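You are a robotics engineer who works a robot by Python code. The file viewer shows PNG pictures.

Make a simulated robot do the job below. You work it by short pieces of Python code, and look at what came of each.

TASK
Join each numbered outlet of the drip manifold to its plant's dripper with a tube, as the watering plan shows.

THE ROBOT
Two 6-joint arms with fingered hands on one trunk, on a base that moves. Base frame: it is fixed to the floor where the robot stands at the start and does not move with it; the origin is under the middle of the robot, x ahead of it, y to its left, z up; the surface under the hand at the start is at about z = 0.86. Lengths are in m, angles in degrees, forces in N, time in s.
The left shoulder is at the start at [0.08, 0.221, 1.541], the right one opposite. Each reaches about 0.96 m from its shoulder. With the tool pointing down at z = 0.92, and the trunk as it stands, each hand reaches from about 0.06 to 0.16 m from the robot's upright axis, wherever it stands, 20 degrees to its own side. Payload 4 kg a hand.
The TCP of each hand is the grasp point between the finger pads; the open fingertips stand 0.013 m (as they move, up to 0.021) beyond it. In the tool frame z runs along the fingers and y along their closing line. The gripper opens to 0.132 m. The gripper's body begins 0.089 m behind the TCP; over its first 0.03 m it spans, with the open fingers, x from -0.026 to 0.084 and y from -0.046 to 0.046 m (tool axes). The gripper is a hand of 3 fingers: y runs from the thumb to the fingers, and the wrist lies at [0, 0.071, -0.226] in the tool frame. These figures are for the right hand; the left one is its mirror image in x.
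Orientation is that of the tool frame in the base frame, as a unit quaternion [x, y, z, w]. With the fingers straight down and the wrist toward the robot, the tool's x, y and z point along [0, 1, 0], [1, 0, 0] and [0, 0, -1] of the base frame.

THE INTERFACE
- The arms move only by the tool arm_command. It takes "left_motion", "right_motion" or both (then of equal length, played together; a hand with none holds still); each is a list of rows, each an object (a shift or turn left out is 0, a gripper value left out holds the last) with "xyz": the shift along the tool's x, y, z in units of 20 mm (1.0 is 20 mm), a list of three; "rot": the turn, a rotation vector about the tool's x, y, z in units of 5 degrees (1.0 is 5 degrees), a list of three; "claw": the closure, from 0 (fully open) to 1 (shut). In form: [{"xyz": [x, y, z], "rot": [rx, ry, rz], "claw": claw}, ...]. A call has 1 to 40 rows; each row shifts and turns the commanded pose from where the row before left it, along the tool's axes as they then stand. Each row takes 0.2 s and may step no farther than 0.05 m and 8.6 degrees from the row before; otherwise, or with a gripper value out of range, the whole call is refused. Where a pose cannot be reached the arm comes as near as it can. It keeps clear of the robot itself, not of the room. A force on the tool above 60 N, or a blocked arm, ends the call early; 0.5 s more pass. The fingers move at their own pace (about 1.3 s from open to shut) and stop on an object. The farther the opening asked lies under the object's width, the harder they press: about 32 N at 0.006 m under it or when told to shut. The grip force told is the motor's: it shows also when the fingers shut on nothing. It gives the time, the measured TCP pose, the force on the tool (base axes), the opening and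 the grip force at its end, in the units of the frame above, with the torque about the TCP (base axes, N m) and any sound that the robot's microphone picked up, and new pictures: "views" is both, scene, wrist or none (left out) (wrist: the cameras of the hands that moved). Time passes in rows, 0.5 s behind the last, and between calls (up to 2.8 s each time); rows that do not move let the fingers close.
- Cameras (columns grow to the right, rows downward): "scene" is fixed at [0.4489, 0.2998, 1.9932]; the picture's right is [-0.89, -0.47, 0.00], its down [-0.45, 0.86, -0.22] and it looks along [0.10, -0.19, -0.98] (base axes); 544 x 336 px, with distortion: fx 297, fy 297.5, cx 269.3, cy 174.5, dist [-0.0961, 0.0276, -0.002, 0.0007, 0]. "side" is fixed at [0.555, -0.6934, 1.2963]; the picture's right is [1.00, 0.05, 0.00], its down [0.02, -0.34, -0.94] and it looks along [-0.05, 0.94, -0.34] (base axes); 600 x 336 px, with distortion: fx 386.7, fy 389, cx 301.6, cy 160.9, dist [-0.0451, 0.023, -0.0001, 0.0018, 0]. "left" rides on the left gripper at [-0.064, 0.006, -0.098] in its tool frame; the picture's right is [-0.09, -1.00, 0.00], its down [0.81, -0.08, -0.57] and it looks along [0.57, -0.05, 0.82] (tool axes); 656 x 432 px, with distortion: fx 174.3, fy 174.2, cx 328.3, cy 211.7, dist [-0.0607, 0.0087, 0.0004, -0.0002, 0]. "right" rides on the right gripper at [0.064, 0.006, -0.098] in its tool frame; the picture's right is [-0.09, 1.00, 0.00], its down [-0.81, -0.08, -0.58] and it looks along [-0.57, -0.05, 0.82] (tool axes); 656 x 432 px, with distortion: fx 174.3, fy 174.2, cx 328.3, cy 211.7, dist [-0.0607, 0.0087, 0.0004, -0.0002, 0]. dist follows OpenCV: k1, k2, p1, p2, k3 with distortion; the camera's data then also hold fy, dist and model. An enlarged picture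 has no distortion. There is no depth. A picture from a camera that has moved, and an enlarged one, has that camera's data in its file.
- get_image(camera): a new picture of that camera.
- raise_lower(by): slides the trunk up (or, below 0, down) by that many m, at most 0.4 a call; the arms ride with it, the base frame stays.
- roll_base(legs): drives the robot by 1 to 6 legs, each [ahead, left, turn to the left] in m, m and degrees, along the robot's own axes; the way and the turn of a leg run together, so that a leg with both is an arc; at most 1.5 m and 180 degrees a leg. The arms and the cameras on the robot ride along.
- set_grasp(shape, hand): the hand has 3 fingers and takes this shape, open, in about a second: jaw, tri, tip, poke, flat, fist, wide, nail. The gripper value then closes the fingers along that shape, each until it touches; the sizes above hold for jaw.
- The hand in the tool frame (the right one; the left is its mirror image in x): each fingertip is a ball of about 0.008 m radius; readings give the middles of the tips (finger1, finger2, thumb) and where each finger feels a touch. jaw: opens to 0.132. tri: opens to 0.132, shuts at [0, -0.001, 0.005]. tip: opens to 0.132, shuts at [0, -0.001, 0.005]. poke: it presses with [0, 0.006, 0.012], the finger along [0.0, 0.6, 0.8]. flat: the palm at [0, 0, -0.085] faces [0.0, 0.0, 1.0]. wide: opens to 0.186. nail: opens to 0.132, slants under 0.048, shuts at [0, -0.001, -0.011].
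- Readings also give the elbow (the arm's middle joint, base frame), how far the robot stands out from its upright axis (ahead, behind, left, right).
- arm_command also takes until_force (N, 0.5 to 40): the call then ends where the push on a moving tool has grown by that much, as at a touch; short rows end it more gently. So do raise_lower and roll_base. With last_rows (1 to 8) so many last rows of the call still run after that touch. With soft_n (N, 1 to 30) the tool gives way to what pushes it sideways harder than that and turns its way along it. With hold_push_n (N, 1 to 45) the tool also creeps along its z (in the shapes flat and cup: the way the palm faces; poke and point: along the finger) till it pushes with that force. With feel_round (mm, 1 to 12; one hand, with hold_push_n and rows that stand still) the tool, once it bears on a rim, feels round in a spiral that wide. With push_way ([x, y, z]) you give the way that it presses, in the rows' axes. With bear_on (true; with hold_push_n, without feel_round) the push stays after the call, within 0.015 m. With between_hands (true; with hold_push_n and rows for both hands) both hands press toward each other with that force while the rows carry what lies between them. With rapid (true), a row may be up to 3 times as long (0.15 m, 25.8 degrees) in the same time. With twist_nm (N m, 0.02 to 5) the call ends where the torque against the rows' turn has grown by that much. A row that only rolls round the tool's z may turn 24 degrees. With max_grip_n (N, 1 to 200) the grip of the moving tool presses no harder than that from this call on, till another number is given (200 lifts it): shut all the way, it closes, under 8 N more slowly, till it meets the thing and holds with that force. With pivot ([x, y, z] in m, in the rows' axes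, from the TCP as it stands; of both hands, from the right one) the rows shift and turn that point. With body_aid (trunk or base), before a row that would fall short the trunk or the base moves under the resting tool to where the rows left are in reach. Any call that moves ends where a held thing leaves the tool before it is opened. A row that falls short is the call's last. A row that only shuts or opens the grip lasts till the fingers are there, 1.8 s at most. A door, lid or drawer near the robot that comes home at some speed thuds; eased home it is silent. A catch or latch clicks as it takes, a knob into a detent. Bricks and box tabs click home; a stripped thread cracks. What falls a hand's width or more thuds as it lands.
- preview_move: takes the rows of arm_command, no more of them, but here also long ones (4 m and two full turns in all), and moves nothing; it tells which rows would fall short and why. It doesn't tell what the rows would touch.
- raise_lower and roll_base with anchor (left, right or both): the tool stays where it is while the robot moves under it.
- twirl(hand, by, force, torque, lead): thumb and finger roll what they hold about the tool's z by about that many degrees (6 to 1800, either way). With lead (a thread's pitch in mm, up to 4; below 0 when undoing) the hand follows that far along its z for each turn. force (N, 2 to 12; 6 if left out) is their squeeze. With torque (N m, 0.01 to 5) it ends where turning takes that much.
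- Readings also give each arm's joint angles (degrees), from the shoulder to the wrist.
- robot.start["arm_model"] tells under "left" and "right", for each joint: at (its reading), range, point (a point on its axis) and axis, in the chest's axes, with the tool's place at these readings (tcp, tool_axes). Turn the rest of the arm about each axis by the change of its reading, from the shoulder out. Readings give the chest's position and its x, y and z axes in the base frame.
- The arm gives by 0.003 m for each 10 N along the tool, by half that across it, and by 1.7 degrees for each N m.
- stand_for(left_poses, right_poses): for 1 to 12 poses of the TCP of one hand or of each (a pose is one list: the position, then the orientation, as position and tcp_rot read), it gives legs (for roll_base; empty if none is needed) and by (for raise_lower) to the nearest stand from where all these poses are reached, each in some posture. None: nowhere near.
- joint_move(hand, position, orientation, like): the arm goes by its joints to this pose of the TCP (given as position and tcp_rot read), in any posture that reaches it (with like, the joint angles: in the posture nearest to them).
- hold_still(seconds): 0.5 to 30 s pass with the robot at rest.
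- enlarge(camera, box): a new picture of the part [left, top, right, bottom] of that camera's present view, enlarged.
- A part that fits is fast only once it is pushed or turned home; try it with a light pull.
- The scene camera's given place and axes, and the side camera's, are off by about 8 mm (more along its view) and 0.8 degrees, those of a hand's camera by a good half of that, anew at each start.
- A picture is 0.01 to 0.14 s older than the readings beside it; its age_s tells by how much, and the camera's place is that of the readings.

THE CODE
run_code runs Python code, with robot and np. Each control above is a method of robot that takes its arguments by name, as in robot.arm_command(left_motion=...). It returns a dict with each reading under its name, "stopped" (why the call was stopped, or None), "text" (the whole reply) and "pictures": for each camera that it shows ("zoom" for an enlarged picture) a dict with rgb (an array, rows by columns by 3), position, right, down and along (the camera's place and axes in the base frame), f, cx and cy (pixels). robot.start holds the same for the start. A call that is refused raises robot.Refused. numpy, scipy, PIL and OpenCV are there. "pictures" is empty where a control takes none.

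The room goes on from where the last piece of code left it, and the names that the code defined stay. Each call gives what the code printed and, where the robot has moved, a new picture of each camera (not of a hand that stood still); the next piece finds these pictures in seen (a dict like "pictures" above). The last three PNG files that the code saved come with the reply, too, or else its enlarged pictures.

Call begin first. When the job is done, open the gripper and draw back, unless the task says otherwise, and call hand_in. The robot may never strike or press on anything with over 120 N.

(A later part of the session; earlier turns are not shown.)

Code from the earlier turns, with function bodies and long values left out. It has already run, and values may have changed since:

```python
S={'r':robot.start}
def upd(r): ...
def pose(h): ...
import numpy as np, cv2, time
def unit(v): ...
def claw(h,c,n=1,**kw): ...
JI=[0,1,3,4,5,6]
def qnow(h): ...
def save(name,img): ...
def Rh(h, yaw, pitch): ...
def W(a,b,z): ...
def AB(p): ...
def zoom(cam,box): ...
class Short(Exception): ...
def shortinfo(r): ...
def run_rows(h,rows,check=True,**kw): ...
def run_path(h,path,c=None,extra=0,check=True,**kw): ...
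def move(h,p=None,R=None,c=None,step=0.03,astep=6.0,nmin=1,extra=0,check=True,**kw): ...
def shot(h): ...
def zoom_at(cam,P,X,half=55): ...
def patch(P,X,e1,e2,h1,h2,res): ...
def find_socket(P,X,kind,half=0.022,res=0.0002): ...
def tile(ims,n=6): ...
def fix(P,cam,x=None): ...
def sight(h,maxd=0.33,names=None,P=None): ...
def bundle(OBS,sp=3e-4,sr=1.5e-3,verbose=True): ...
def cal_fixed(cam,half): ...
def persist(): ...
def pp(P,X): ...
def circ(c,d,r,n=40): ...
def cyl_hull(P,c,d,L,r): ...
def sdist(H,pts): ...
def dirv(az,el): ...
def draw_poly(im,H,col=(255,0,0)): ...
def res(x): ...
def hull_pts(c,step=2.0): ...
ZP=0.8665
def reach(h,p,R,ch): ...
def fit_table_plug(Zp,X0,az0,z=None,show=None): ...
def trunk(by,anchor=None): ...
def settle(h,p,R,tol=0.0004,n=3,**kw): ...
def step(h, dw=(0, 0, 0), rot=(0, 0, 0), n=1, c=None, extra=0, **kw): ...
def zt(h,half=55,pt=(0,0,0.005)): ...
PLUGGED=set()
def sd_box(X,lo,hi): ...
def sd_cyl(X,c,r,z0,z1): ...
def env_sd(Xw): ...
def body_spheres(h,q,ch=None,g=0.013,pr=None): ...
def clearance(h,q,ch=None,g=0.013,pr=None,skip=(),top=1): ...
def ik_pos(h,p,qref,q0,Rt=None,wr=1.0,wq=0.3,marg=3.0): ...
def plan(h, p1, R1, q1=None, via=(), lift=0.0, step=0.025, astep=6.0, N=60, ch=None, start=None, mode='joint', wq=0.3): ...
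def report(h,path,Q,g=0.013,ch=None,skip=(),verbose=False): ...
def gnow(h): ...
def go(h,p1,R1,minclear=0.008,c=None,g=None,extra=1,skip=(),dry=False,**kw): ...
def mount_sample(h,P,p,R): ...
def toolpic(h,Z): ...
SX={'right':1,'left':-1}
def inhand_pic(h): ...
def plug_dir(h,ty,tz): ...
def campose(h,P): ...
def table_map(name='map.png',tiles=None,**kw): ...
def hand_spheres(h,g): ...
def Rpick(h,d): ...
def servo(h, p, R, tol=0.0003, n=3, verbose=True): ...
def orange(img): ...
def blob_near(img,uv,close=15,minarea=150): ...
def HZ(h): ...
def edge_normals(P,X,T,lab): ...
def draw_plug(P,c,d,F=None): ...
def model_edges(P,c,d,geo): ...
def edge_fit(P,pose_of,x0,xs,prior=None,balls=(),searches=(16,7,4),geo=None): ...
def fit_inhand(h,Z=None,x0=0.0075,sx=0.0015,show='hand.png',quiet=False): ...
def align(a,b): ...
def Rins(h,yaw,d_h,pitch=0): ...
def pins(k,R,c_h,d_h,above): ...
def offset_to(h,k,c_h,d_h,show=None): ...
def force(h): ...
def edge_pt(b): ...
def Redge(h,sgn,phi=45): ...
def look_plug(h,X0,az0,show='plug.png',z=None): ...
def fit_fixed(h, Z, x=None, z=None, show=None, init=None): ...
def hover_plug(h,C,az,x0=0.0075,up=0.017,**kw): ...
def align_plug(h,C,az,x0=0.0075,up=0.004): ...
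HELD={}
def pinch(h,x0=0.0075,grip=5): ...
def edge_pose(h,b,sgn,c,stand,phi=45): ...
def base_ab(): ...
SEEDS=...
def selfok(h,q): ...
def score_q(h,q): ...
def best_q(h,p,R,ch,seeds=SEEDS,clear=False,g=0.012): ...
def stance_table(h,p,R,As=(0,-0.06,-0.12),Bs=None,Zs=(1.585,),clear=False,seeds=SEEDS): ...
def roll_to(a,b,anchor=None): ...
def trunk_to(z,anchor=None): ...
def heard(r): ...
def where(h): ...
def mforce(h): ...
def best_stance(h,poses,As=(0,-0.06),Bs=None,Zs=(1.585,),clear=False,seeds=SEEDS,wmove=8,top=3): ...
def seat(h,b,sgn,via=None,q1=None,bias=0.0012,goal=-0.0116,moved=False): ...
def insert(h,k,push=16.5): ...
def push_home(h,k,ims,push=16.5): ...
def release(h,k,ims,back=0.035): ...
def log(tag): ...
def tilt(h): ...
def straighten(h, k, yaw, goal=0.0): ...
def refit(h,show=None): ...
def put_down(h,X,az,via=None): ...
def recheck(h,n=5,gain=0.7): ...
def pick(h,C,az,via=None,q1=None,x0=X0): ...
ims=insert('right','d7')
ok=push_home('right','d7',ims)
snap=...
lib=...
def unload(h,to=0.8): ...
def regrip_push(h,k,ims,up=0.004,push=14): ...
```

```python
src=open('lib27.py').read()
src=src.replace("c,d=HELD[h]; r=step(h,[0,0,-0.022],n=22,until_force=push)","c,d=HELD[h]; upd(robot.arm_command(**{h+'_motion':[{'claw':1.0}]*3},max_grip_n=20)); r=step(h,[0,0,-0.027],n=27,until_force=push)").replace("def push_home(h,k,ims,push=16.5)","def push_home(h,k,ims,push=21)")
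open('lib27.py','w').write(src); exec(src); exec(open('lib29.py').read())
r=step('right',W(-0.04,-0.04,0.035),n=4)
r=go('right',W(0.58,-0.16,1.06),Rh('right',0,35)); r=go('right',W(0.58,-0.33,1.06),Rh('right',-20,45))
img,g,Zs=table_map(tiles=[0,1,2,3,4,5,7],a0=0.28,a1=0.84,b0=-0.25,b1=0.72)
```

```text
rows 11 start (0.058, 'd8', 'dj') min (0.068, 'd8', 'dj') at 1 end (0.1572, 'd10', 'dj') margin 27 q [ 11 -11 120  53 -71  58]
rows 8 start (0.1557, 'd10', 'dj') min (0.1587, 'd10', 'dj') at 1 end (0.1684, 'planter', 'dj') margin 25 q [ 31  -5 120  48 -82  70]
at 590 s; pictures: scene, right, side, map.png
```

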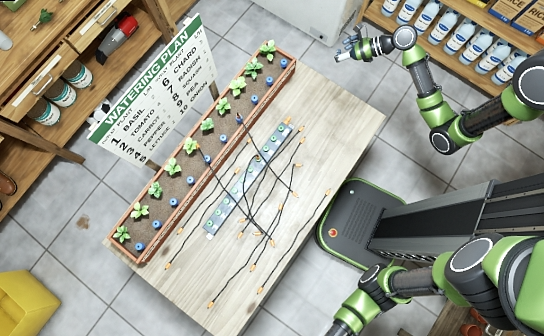

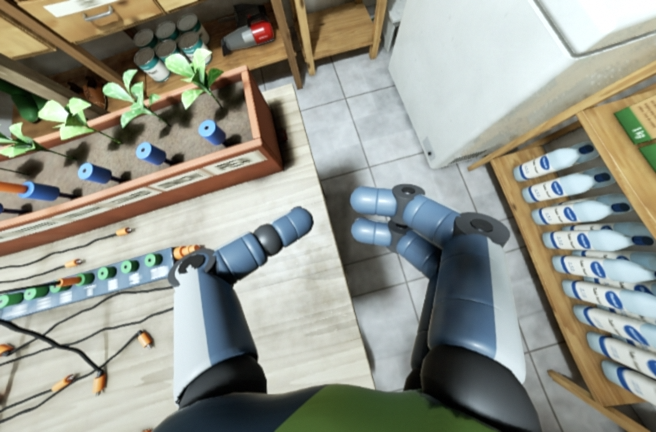

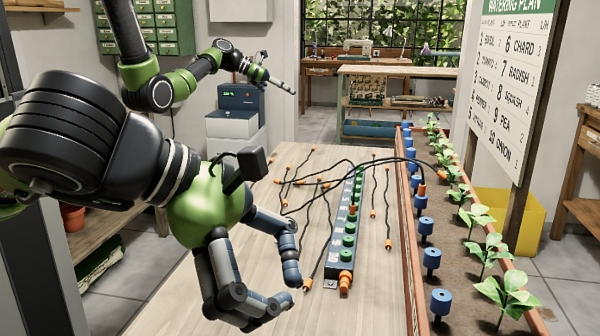

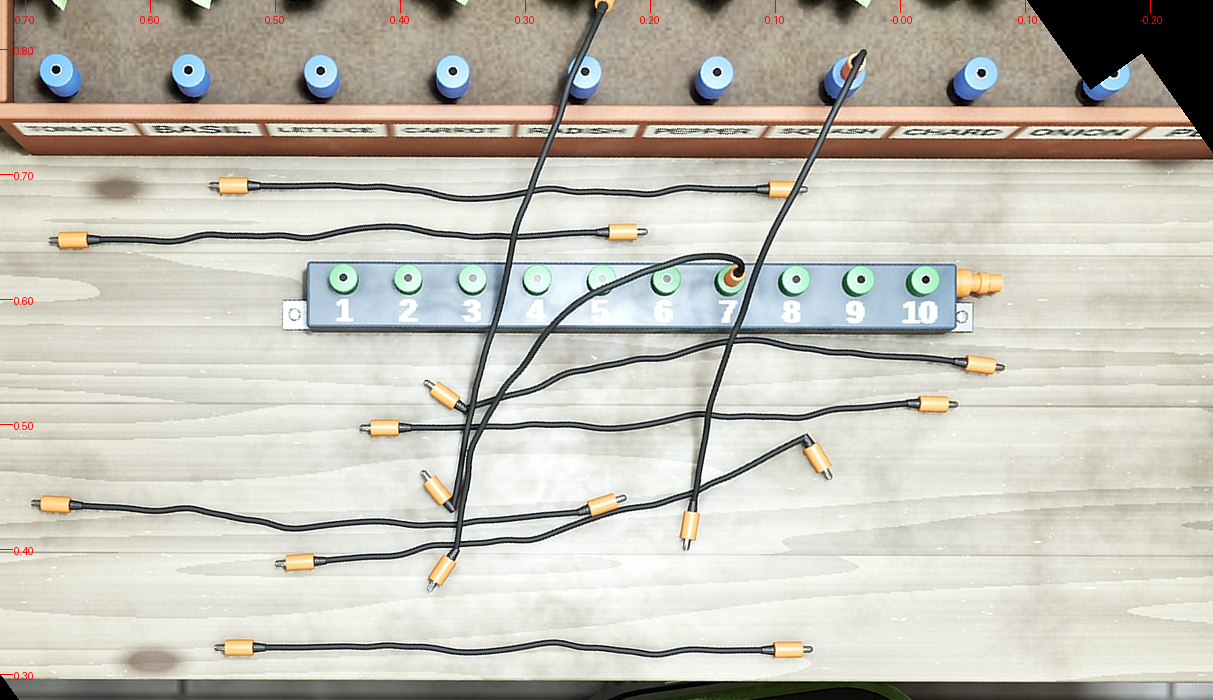

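```python
lib=r'''
CG=np.array([-0.0065,0,-0.0105]); DG=unit([-1,-0.06,0])
def cg(h): return CG*[SX[h],1,1]
def dg(h): return DG*[SX[h],1,1]
def stance_for_job(h,C,az,bseat,sgn,k,yaw,Bs=None,Zs=(1.52,1.49,1.46),As=(-0.005,),top=4):
    (a0,b0),hd=base_ab(); d=dirv(az,0); Ri=Rins(h,yaw,dg(h)); out=[]
    Bs=np.arange(-0.3,0.58,0.04) if Bs is None else Bs
    for z in Zs:
        for a in As:
            for b in Bs:
                ch=(W(a,b,z),np.eye(3))
                s3,q3=best_q(h,pins(k,Ri,cg(h),dg(h),-0.009),Ri,ch,SEEDS[3:5],True)
                if s3<0: continue
                s1,q1=best_q(h,C-d*0.0065+[0,0,0.008],Rpick(h,d),ch,SEEDS[:3]+SEEDS[5:]); s2,q2=best_q(h,*edge_pose(h,bseat,sgn,cg(h),0),ch,SEEDS[:3]+SEEDS[5:])
                out.append((min(s1*1.5,s2,s3),s1,s2,s3,a,b,z,[q1,q2,q3]))
    out.sort(key=lambda t:-t[0])
    for o in out[:top]: print('  pick %.0f seat %.0f ins %.0f | a %.2f b %.2f z %.2f'%o[1:7],[None if q is None else np.round(q[JI]).astype(int).tolist() for q in o[7]])
    return out[0][4:]
'''
open('lib33.py','w').write(lib); exec(lib)
C=W(0.418,0.168,ZP); az=np.radians(168)
st=stance_for_job('right',C,az,0.0,-1,'o8',-10,Bs=np.arange(-0.1,0.2,0.03))
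```

```text
pick 21 seat 27 ins 26 | a -0.01 b 0.02 z 1.49 [[-34, 7, 85, 30, -65, 130], [-20, 5, 87, -2, -88, 28], [-29, 7, 55, -2, 26, 89]]
  pick 24 seat 25 ins 23 | a -0.01 b 0.05 z 1.49 [[-31, 4, 89, 31, -67, 127], [-16, 3, 89, -2, -88, 24], [-25, 4, 58, -11, 26, 97]]
  pick 18 seat 23 ins 22 | a -0.01 b -0.01 z 1.46 [[-37, 10, 86, 28, -67, 135], [-24, 8, 89, -3, -92, 31], [-33, 7, 60, 8, 21, 80]]
  pick 18 seat 28 ins 22 | a -0.01 b -0.01 z 1.49 [[-37, 11, 81, 29, -62, 132], [-24, 8, 84, -3, -87, 32], [-33, 10, 50, 6, 28, 82]]
at 590 s; pictures: none, as the robot has not moved
```

```python
a_,b_,z_,qs=st
r=roll_to(a_,b_); r=trunk_to(z_); r=claw('right',0.8,max_grip_n=5)
r=go('right',W(0.45,0.0,0.98),Rh('right',-5,70))
r=go('right',W(0.41,0.165,0.93),Rpick('right',dirv(az,0)),q1=qs[0])
C,az,q,_=look_plug('right',C,az); print(AB(C),np.degrees(az),q)
pick('right',C,az,via=[])
```

```text
base [-0.003  0.019] 0.3 None
rows 15 start (0.1609, 'planter', 'tip') min (0.1162, 'table', 'tip') at 15 end (0.1162, 'table', 'tip') margin 22 q [-14 -12 122  32 -79 105]
rows 8 start (0.1157, 'table', 'tip') min (0.071, 'table', 'tip') at 8 end (0.071, 'table', 'tip') margin 28 q [-35   5  98  27 -73 136]
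[0.4192 0.1705 0.8665] 162.88991839191186 90
rows 3 start (0.072, 'table', 'tip') min (0.0168, 'table', 'tip') at 3 end (0.0168, 'table', 'tip') margin 36 q [-35   6  88  27 -63 136]
  plug [0.4185 0.1712 0.8665] az 163.0 q 61 corr [  1.    2.3 -15. ] [-0.2  0.  -0.1]
  plug [0.4193 0.1716 0.8665] az 163.0 q 87 corr [ 0.1 -0.4  1.5] [-0.2 -0.  -0.2]
  in hand: c [-5.83 -1.21 -7.7 ] tilt y,z [0.2 0.3] z at f1,th,f2 [-7.8 -7.7 -7.7] [29, 40, 21] rms 0.50
  pinch gap 0.0058 [[0.0108, 0.0051, -0.0089], [-0.0112, 0.0056, -0.009], [-0.0003, -0.0057, -0.0092]]
  in hand: c [-6.14 -0.19 -7.7 ] tilt y,z [-5.8  0.2] z at f1,th,f2 [-7.8 -7.7 -7.7] [24, 12, 21] rms 0.48
  in hand: y 0.1 tilt y,z [-5.5  0.9] z at f1,th,f2 [-7.8 -7.6 -7.4] [24, 8, 15]
at 610 s; pictures: scene, right, left, side, plug.png, pinch.png
```

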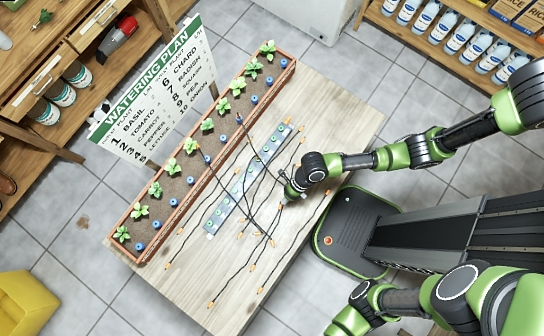

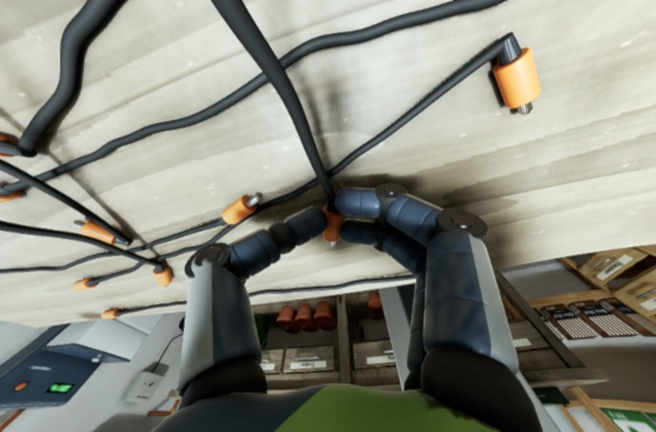

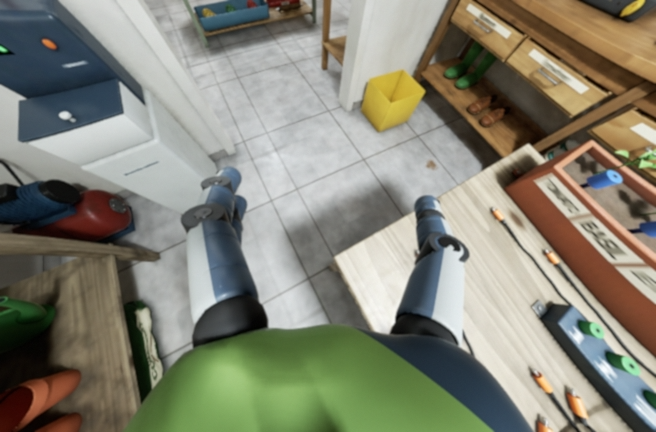

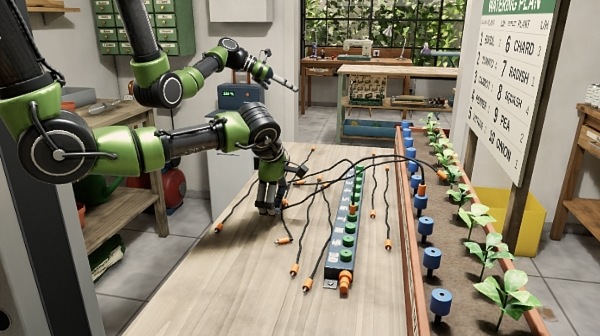

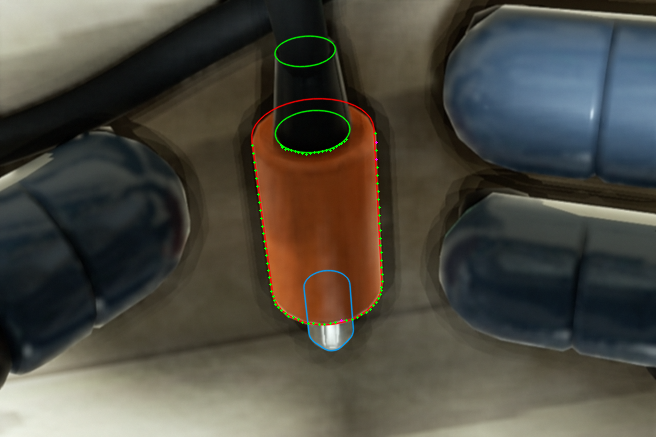

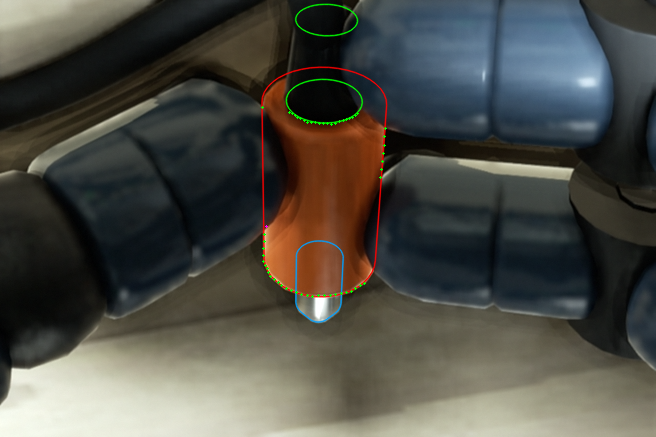

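```python
import inspect, glob, time
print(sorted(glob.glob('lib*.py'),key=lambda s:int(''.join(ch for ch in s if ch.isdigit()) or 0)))
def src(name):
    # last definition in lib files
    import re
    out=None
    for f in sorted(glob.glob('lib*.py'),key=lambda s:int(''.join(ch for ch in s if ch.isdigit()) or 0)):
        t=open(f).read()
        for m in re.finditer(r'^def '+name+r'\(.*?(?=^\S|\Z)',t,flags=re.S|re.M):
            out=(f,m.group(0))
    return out
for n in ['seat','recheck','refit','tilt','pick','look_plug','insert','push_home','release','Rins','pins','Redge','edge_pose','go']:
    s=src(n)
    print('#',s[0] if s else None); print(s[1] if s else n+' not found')
print(HELD, PLUGGED)
```

```text
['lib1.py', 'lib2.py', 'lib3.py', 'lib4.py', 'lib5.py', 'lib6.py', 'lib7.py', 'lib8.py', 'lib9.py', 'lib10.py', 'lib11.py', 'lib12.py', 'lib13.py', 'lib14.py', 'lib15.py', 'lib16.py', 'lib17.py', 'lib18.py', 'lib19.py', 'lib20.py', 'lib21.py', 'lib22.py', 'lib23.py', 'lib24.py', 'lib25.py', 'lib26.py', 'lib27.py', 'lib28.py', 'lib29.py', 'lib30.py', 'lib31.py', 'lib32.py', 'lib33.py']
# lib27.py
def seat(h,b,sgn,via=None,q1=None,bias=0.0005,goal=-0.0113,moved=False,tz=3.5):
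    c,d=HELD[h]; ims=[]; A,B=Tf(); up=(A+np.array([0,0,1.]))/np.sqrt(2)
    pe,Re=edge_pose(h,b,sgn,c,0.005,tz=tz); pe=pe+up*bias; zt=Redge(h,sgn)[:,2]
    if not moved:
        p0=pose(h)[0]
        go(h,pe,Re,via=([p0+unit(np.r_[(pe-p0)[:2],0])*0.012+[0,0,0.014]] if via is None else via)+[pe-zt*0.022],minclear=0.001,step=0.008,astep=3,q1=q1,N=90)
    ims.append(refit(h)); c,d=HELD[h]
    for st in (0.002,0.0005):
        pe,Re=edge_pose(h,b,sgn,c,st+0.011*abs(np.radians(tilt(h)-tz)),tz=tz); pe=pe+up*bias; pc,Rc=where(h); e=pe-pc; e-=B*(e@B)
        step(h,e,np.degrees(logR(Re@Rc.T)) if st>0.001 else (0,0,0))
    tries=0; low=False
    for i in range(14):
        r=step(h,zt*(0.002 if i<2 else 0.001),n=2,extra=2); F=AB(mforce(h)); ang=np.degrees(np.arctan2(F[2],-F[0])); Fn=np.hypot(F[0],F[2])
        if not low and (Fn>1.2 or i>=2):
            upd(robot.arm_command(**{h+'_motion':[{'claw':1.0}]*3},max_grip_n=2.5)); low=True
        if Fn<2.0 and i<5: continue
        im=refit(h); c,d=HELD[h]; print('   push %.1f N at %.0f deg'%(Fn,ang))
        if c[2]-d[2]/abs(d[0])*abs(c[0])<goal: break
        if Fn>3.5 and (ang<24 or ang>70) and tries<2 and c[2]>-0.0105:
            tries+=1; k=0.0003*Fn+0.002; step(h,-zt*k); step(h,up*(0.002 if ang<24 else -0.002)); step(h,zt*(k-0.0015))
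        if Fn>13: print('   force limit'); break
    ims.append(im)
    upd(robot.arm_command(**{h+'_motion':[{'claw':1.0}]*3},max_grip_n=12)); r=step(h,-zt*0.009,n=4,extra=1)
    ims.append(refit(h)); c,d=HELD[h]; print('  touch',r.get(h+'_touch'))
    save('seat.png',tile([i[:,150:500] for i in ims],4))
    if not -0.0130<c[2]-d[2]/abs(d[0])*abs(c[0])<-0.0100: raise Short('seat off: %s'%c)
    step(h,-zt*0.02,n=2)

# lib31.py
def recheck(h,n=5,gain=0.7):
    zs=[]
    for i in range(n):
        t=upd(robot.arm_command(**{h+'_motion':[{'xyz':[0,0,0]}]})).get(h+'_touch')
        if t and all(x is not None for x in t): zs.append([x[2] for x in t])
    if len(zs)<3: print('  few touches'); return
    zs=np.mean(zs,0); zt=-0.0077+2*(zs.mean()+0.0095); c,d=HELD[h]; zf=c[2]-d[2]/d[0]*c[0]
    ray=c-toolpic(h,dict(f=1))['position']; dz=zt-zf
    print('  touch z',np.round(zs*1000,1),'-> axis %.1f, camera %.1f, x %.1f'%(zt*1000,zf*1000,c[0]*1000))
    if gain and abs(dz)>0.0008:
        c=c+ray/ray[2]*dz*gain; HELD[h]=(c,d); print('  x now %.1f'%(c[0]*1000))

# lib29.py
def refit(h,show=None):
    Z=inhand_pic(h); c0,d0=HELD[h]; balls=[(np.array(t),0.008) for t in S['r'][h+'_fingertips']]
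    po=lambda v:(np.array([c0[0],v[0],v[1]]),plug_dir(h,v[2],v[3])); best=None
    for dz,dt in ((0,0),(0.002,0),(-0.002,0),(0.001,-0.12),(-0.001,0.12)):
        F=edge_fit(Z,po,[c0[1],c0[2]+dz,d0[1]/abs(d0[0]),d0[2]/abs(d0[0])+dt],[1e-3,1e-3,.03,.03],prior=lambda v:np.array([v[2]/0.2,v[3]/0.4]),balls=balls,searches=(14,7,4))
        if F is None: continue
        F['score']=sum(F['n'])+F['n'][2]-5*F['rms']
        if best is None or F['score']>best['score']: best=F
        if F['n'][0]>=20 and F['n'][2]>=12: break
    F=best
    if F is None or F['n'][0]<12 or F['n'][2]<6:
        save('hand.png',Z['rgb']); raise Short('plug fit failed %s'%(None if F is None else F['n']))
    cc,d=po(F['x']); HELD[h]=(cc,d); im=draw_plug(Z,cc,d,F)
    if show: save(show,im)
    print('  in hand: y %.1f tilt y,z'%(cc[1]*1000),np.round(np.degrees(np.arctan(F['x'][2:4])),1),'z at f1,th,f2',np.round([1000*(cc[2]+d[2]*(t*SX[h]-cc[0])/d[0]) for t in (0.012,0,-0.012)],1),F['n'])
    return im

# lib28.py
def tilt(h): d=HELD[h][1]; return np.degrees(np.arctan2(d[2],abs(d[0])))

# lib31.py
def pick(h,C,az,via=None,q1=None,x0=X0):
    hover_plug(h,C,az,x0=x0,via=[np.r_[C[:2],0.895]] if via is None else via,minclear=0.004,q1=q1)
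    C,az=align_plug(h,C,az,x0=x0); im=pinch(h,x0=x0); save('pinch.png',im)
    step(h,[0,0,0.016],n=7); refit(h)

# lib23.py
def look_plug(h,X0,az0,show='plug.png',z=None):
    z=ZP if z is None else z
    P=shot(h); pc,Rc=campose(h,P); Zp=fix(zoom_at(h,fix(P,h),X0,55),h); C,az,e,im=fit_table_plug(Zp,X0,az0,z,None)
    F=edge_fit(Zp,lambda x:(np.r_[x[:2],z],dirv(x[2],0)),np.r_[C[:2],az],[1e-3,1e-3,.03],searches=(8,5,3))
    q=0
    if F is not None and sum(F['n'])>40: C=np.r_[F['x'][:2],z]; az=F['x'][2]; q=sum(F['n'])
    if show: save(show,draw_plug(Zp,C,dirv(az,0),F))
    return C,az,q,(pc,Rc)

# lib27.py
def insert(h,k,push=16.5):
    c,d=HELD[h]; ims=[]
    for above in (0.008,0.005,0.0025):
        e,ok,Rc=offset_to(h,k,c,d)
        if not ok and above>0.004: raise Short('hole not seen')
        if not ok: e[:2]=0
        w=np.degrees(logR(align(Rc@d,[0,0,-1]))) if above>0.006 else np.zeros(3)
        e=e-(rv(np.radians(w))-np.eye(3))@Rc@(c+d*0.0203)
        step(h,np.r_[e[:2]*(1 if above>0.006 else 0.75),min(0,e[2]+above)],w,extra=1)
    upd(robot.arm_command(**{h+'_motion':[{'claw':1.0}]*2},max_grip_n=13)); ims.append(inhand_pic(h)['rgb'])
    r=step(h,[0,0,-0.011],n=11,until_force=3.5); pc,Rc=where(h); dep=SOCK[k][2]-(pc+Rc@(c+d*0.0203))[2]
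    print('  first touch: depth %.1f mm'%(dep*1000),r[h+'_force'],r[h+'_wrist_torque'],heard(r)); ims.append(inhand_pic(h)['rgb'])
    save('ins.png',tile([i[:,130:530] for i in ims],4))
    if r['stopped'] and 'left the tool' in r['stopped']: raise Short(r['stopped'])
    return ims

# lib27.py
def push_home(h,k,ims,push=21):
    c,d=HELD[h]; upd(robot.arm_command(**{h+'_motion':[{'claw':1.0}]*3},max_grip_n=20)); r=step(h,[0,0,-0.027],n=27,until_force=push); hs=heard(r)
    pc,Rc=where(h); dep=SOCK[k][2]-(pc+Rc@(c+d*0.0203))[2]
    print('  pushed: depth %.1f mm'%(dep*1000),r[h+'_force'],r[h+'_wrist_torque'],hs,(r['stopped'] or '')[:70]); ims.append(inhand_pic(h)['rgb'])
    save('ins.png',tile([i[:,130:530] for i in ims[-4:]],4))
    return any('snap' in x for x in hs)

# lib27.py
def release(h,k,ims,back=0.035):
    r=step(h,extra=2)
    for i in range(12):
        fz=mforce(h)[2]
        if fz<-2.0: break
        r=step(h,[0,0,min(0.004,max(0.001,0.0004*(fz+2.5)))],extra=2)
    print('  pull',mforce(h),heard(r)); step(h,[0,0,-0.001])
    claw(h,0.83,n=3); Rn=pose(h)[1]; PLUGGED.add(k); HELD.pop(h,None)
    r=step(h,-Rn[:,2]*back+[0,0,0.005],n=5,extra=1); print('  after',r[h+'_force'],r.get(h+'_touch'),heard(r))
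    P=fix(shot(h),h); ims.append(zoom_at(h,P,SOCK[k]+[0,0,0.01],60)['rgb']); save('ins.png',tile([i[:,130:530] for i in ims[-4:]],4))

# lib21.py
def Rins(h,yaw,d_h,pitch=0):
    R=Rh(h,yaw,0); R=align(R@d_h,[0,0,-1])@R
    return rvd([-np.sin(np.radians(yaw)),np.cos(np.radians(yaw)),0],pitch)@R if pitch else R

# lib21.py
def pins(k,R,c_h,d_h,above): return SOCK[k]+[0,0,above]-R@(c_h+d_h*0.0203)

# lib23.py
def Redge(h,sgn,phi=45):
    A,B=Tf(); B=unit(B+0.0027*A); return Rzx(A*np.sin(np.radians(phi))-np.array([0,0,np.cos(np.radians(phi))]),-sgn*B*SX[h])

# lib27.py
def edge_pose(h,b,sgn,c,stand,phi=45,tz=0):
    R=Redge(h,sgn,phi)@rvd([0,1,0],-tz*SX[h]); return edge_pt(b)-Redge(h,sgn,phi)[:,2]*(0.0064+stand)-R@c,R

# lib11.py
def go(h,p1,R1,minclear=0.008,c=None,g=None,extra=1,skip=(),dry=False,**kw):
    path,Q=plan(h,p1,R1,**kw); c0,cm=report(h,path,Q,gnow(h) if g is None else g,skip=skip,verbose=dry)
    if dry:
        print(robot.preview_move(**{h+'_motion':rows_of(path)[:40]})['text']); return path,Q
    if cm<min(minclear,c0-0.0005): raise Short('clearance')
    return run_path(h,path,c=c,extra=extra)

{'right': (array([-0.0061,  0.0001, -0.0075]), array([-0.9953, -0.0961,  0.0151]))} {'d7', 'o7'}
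at 610 s; pictures: none, as the robot has not moved
```

```python
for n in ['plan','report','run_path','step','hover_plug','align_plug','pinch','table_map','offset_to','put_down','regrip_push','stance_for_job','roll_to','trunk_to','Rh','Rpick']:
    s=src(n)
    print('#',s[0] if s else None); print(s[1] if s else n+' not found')
table_map()
```

```text
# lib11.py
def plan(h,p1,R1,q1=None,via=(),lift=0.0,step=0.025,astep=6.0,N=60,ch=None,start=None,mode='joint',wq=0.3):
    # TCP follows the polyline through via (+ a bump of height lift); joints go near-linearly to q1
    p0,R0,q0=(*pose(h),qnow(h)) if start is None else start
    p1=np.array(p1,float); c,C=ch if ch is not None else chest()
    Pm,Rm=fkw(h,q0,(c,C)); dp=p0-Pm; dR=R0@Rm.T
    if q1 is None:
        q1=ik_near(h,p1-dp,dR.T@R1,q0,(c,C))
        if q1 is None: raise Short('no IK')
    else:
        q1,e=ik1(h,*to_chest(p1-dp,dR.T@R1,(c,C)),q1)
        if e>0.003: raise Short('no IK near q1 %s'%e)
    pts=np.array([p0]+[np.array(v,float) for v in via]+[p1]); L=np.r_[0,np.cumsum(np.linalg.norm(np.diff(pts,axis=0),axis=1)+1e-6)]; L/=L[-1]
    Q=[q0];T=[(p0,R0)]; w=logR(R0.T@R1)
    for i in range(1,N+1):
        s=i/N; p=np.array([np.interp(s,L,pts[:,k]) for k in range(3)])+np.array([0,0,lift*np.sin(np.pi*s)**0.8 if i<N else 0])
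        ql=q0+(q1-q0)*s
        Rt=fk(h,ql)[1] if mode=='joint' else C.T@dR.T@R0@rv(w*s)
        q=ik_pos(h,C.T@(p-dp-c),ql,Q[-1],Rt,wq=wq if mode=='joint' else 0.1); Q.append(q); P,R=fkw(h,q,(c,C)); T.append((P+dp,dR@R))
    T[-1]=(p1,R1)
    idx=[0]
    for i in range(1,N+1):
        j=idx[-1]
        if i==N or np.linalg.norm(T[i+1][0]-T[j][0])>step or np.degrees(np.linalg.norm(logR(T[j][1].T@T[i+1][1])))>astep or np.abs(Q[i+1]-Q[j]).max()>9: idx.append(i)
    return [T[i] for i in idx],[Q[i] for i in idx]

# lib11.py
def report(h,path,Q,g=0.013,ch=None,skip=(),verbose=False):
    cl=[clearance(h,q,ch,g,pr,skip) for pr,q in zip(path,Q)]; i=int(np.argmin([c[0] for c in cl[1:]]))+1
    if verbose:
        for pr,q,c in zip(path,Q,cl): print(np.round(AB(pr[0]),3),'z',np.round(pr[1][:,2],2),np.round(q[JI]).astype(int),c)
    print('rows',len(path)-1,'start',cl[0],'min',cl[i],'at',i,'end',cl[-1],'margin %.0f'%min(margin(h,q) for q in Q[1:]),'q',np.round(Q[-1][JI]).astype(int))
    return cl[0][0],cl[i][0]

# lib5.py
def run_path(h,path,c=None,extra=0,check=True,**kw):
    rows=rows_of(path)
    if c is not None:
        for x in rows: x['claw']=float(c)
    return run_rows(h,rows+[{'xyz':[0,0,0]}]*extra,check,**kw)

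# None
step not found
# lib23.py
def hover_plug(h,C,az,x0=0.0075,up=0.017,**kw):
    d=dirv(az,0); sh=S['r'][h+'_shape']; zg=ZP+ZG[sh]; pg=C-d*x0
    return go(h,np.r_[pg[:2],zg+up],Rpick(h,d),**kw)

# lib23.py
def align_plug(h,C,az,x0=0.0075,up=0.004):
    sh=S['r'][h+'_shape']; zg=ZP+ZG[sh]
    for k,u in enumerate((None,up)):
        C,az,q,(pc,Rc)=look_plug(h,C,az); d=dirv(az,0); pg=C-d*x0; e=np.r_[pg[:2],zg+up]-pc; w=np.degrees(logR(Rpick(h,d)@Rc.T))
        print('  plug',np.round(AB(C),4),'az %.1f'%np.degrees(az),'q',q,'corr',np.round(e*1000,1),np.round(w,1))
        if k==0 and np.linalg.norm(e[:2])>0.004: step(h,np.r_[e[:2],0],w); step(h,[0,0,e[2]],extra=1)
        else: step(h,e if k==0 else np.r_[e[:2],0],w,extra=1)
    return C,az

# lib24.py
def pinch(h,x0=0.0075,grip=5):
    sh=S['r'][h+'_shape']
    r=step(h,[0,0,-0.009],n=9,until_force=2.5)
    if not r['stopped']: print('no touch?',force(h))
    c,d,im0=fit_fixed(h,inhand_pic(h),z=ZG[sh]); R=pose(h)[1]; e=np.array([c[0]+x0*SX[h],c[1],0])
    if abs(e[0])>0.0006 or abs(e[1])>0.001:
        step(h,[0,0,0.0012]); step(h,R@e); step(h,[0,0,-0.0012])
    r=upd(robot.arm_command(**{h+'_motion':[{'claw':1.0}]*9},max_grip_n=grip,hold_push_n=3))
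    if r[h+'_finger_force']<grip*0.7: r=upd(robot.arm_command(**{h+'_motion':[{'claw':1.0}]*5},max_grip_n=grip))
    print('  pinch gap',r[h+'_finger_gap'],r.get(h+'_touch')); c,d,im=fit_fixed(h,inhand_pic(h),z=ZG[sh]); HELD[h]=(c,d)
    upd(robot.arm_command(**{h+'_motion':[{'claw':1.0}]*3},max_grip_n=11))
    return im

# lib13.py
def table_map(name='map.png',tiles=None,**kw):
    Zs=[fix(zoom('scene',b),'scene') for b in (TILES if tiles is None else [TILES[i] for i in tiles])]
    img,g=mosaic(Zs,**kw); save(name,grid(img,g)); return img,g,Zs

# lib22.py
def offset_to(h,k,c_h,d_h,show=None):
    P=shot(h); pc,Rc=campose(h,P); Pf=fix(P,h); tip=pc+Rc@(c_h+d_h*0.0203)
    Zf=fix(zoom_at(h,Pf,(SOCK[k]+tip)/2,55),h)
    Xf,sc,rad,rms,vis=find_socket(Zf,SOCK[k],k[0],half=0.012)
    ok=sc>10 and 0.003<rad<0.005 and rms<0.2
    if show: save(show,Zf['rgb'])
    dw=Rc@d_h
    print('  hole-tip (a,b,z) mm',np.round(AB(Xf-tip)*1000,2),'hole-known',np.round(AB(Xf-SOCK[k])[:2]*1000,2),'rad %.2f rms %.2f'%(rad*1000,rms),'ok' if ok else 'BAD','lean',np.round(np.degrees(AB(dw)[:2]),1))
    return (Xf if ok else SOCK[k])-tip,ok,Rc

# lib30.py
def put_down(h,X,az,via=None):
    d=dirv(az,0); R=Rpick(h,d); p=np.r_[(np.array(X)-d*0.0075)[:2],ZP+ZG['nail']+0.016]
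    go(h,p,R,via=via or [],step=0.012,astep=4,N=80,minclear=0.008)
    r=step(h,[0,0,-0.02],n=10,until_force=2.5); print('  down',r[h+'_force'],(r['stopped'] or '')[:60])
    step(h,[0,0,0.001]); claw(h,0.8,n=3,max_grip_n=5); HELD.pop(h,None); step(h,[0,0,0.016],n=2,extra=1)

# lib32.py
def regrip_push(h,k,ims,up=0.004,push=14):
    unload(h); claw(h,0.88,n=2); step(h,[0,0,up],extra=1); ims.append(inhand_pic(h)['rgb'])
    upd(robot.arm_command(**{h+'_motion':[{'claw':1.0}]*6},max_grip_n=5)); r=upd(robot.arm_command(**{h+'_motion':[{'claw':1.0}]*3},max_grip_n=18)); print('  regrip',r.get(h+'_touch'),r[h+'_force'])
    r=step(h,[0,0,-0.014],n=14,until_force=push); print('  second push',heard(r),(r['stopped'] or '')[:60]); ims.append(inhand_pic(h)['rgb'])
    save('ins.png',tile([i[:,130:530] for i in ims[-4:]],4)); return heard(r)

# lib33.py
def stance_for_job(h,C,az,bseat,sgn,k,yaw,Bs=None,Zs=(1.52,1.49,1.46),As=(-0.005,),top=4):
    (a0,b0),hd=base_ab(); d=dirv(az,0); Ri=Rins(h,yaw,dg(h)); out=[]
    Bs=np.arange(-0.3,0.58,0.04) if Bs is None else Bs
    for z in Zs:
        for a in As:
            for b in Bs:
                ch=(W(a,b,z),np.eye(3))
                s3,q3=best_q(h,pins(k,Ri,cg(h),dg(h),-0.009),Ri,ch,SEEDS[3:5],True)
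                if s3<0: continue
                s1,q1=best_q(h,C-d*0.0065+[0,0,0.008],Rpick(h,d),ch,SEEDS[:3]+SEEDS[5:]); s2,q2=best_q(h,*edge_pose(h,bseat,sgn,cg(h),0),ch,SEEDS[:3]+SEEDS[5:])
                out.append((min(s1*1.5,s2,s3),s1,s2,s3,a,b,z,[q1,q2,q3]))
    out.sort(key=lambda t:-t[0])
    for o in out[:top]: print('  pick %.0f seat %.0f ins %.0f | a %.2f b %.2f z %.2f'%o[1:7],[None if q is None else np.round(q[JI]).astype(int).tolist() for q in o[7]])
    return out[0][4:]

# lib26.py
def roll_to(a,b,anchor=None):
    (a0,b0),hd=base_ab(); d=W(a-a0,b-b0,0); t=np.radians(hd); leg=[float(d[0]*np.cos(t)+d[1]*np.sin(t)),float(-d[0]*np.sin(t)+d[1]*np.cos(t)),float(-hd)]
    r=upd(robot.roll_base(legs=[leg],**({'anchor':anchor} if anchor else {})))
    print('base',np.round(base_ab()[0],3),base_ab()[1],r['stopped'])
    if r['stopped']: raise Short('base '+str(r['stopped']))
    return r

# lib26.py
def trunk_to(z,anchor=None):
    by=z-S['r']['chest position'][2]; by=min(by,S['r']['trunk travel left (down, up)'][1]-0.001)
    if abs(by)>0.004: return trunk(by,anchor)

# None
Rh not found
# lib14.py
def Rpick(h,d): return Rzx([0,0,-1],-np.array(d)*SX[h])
at 610 s; pictures: map.png
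```

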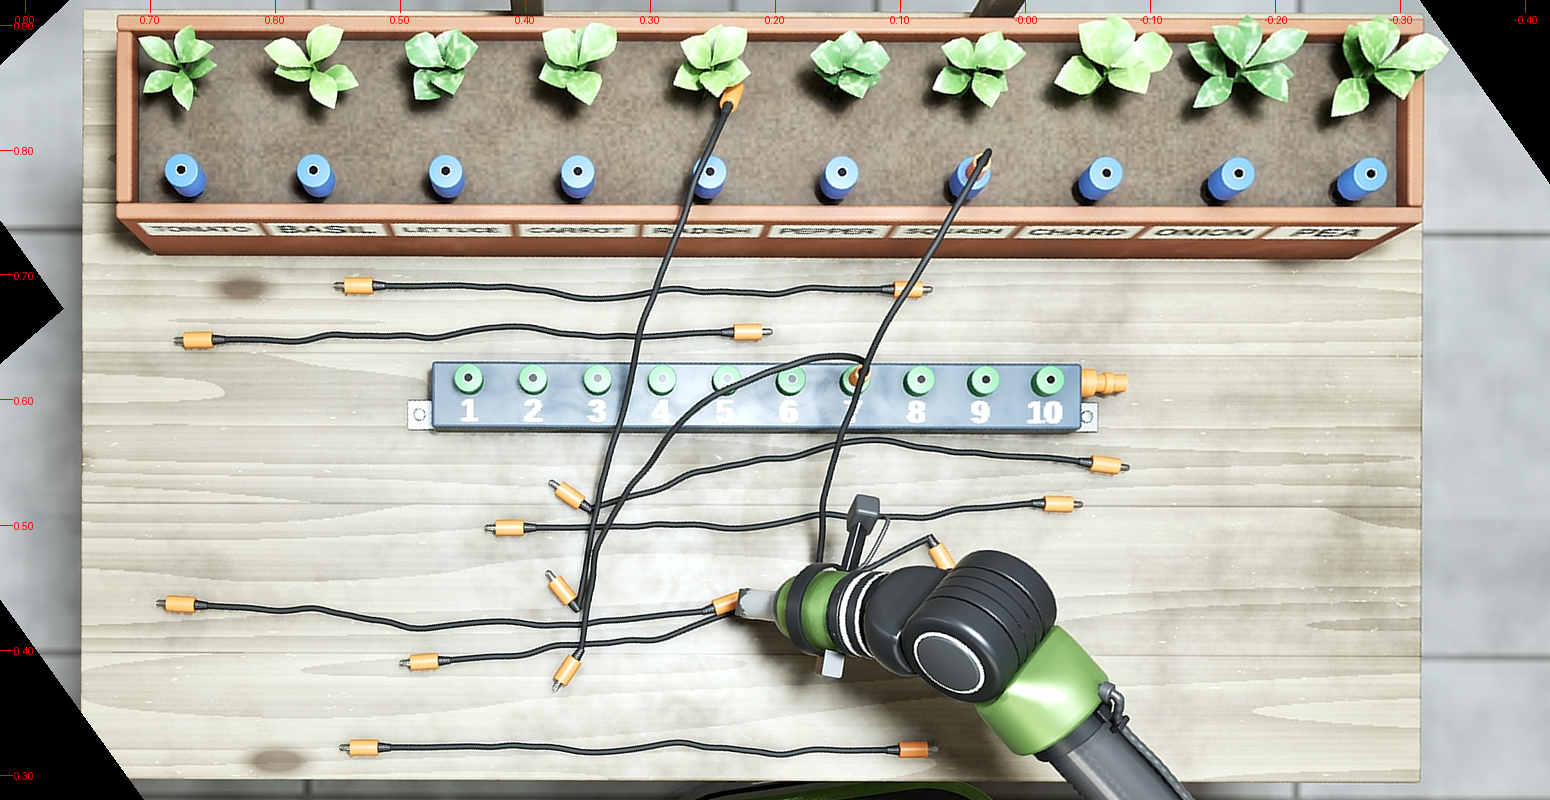

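```python
h='right'
p0=pose(h)[0]; print(np.round(AB(p0),3))
try:
    seat(h,0.0,-1,via=[W(.44,.16,.905),W(.50,.06,.93)],q1=None)
    recheck(h)
except Short as e: print('SHORT',e)
print(HELD, np.round(qnow(h)[JI]))
```

```text
[0.426 0.172 0.873]
rows 45 start (0.014, 'table', 'tip') min (0.0088, 'manifold', 'tip') at 45 end (0.0088, 'manifold', 'tip') margin 24 q [-22   5  89  -5 -91  32]
  in hand: y 0.1 tilt y,z [-5.9  0.1] z at f1,th,f2 [-7.3 -7.3 -7.2] [22, 8, 15]
  in hand: y 0.1 tilt y,z [-5.9  2. ] z at f1,th,f2 [-8.4 -8.  -7.5] [27, 10, 16]
   push 4.4 N at 50 deg
  in hand: y -0.2 tilt y,z [-5.6  2.9] z at f1,th,f2 [-9.1 -8.5 -7.9] [28, 11, 18]
   push 8.3 N at 40 deg
  in hand: y -0.2 tilt y,z [-5.5  3.2] z at f1,th,f2 [-9.5 -8.8 -8.2] [28, 11, 16]
   push 10.2 N at 45 deg
  in hand: y -0.3 tilt y,z [-5.4  3.2] z at f1,th,f2 [-10.   -9.3  -8.6] [25, 10, 17]
   push 11.9 N at 42 deg
  in hand: y -0.3 tilt y,z [-5.5  3.3] z at f1,th,f2 [-10.3  -9.6  -8.9] [26, 11, 17]
   push 13.5 N at 44 deg
   force limit
  in hand: y 0.1 tilt y,z [-5.6  2.3] z at f1,th,f2 [-8.3 -7.8 -7.4] [27, 9, 16]
  touch [[0.0109, 0.0044, -0.0093], [-0.0109, 0.0061, -0.0089], [-0.0008, -0.0057, -0.0102]]
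SHORT seat off: [-0.0061  0.0001 -0.0076]
{'right': (array([-0.0061,  0.0001, -0.0076]), array([-0.9945, -0.0973,  0.0397]))} [-22.   5.  89.  -5. -90.  32.]
at 628 s; pictures: scene, right, side, seat.png
```

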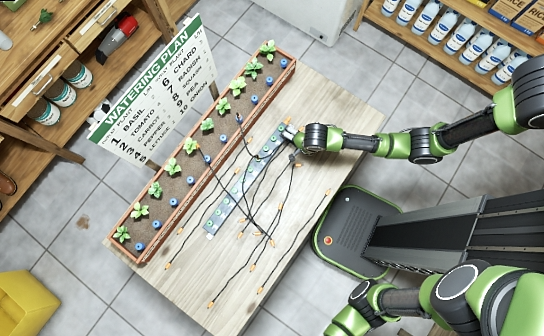

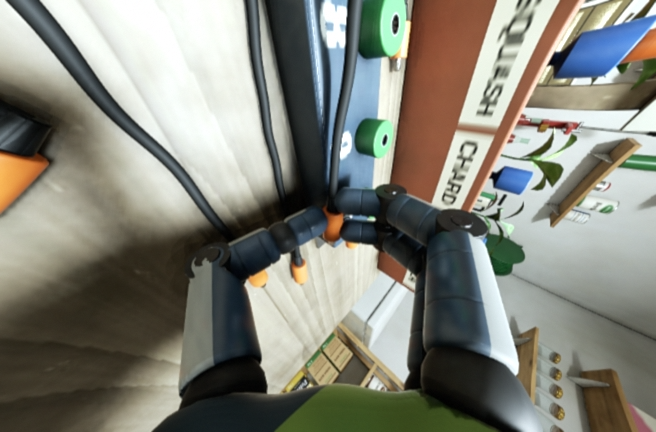

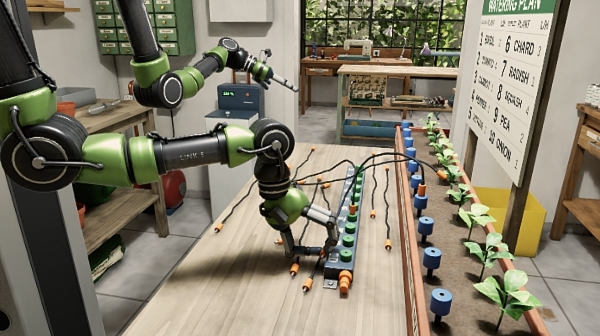

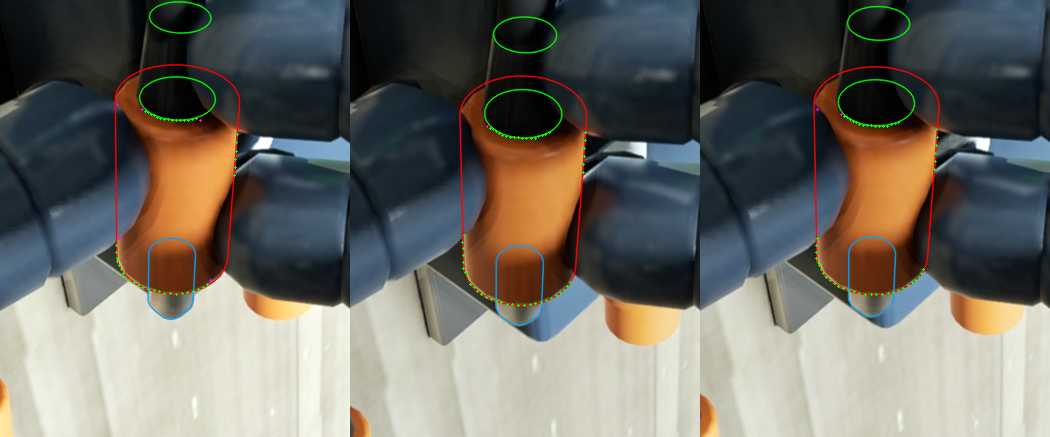

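```python
zt=Redge(h,-1)[:,2]
def diag(r): print('   F',np.round(AB(np.array(r[h+'_force'])),1),'grip',r[h+'_finger_force'],'gap',r[h+'_finger_gap'],'tips',np.round(np.array(r[h+'_fingertips'])*1000,1).tolist(),r.get(h+'_touch'))
diag(S['r'])
r=step(h,zt*0.002,n=2,extra=2); diag(r)
r=step(h,zt*0.001,n=2,extra=2); diag(r)
r=step(h,zt*0.001,n=2,extra=2); diag(r)
r=upd(robot.arm_command(**{h+'_motion':[{'claw':1.0}]*3},max_grip_n=2.5)); diag(r)
im=refit(h); save('hand.png',im)
```

```text
F [ 0.8  0.  -0.1] grip 11.9 gap 0.0051 tips [[11.8, 11.8, -11.4], [-11.4, 11.8, -9.6], [-0.6, -11.4, -12.8]] [[0.0109, 0.0044, -0.0093], [-0.0109, 0.0061, -0.0089], [-0.0008, -0.0057, -0.0102]]
   F [-0.   1.   1.1] grip 12.2 gap 0.0049 tips [[11.8, 11.8, -11.4], [-11.4, 11.8, -9.6], [-0.6, -11.4, -12.8]] [[0.0118, 0.005, -0.0087], [-0.0108, 0.0057, -0.0092], [0.0003, -0.0053, -0.0095]]
   F [-1.4  0.5  2.2] grip 12.0 gap 0.0055 tips [[11.8, 11.8, -11.4], [-11.4, 11.8, -9.6], [-0.6, -11.4, -12.8]] [[0.0106, 0.0051, -0.0088], [-0.0115, 0.0058, -0.0093], [-0.0003, -0.0051, -0.0102]]
   F [-2.9 -0.7  4. ] grip 11.7 gap 0.0055 tips [[11.8, 11.8, -11.4], [-11.4, 11.8, -9.6], [0.4, -10.6, -12.7]] [[0.0108, 0.0045, -0.0101], [-0.0104, 0.0062, -0.009], [-0.0005, -0.0054, -0.0099]]
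   F [-3.1 -0.3  3.7] grip 3.2 gap 0.0063 tips [[11.8, 11.8, -11.4], [-12.3, 12.8, -9.9], [-0.1, -11.6, -12.7]] [[0.0109, 0.0046, -0.0101], [-0.0103, 0.0058, -0.0093], [0.0003, -0.0059, -0.0095]]
  in hand: y 0.0 tilt y,z [-5.7  3.5] z at f1,th,f2 [-9.1 -8.4 -7.6] [27, 12, 20]
at 632 s; pictures: scene, side, hand.png
```

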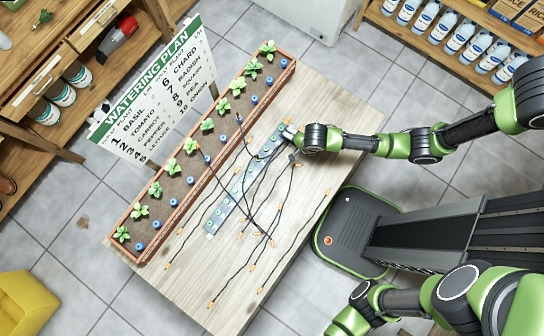

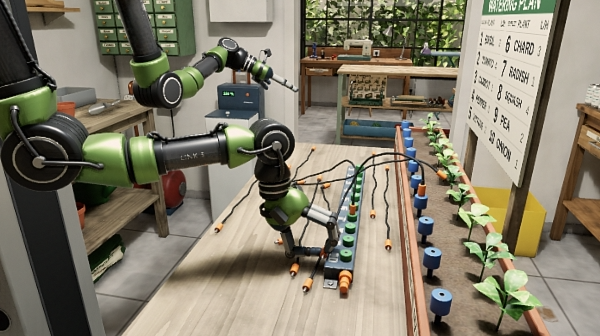

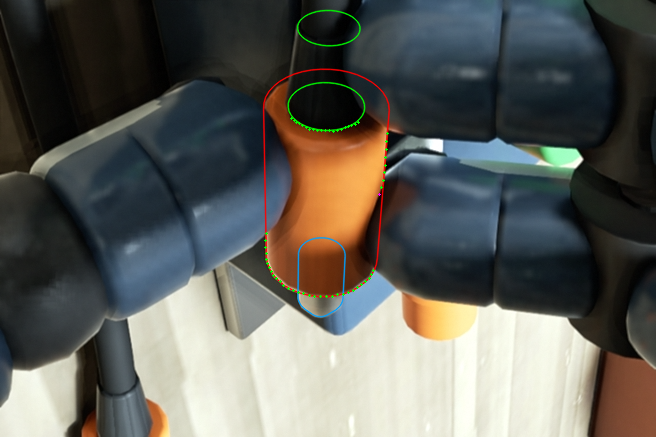

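```python
r=step(h,zt*0.001,n=2,extra=2); diag(r)
r=upd(robot.arm_command(**{h+'_motion':[{'claw':1.0}]*4},max_grip_n=1.0)); diag(r)
im=refit(h)
for i in range(4):
    c,d=HELD[h]
    if c[2]-d[2]/abs(d[0])*abs(c[0])<-0.0113: break
    F=AB(mforce(h))
    if np.hypot(F[0],F[2])>11: break
    r=step(h,zt*0.001,n=2,extra=2); diag(r); im=refit(h)
save('hand.png',im)
```

```text
F [-4.3 -1.2  3.8] grip 2.2 gap 0.0066 tips [[11.8, 11.8, -11.4], [-12.3, 12.8, -9.9], [-0.1, -11.6, -12.7]] [[0.0115, 0.005, -0.0095], [-0.011, 0.006, -0.0089], [-0.0001, -0.0068, -0.0102]]
   F [-3.7  0.2  4.8] grip 1.3 gap 0.0059 tips [[11.8, 11.8, -11.4], [-12.3, 12.8, -9.9], [-0.1, -11.6, -12.7]] [[0.0112, 0.0053, -0.0088], [-0.0113, 0.0063, -0.0085], [-0.0004, -0.0059, -0.009]]
  in hand: y -0.1 tilt y,z [-5.5  3.5] z at f1,th,f2 [-8.9 -8.2 -7.4] [28, 12, 19]
   F [-5.2  0.3  5.9] grip 0.8 gap 0.0064 tips [[11.8, 11.8, -11.4], [-12.3, 12.8, -9.9], [-0.1, -11.6, -12.7]] [[0.011, 0.005, -0.0088], [-0.0113, 0.0064, -0.009], [-0.0006, -0.0058, -0.0095]]
  in hand: y -0.0 tilt y,z [-5.4  3.6] z at f1,th,f2 [-9.2 -8.5 -7.7] [28, 12, 19]
   F [-6.5 -0.6  7.3] grip 0.6 gap 0.0069 tips [[11.8, 11.8, -11.4], [-12.2, 12.2, -10.4], [-0.1, -11.6, -12.7]] [[0.0106, 0.0043, -0.0103], [-0.0109, 0.0064, -0.0089], [-0.0015, -0.0057, -0.0101]]
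  in hand: y 0.1 tilt y,z [-5.3  3.7] z at f1,th,f2 [-10.   -9.3  -8.5] [27, 12, 20]
   F [-6.3 -1.6  7.5] grip 0.9 gap 0.0069 tips [[11.8, 11.8, -11.4], [-12.2, 12.2, -10.4], [-0.1, -11.6, -12.7]] [[0.0109, 0.0056, -0.0103], [-0.0108, 0.0057, -0.0101], [0.0003, -0.0064, -0.0098]]
  in hand: y 0.0 tilt y,z [-5.3  4. ] z at f1,th,f2 [-10.3  -9.5  -8.6] [28, 12, 20]
   F [-7.8  2.1  4.8] grip 1.1 gap 0.007 tips [[11.8, 11.8, -11.4], [-12.2, 12.2, -10.4], [-0.1, -12.7, -12.2]] [[0.0112, 0.0055, -0.0107], [-0.011, 0.0052, -0.0101], [-0.0008, -0.0056, -0.0118]]
  in hand: y -0.1 tilt y,z [-5.5  4.8] z at f1,th,f2 [-11.8 -10.8  -9.8] [29, 14, 21]
at 637 s; pictures: scene, side, hand.png
```

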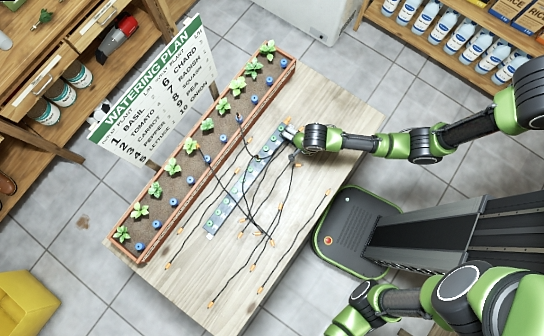

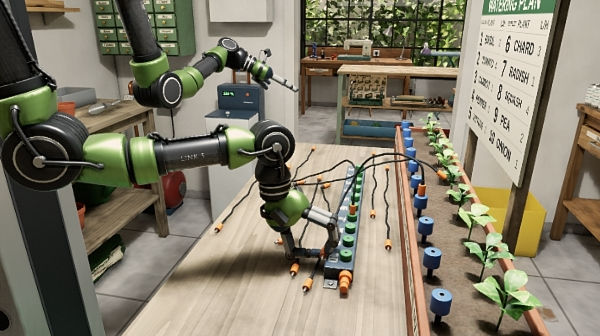

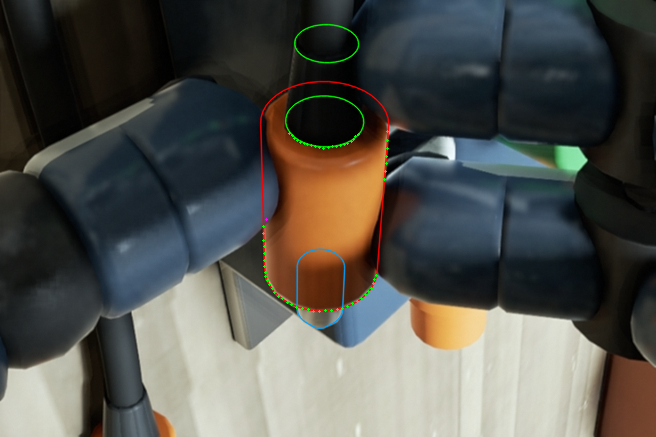

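```python
for i in range(3):
    c,d=HELD[h]
    if c[2]-d[2]/abs(d[0])*abs(c[0])<-0.0117: break
    r=step(h,zt*0.0008,n=2,extra=2); diag(r); im=refit(h)
upd(robot.arm_command(**{h+'_motion':[{'claw':1.0}]*4},max_grip_n=12)); r=step(h,-zt*0.009,n=4,extra=1); diag(r)
im=refit(h); save('hand.png',im); recheck(h)
```

```text
Traceback (most recent call last):
  File "code96", line 4, in <module>
    r=step(h,zt*0.0008,n=2,extra=2); diag(r); im=refit(h)
  File "code30", line 7, in step
    return run_rows(h,rows+[{'xyz':[0,0,0]}]*extra,check=False,**kw)
Short: STOPPED stopped in row 4 (right hand): the held thing left the tool; the commanded pose is now the measured one
at 639 s; pictures: scene, right, side
```

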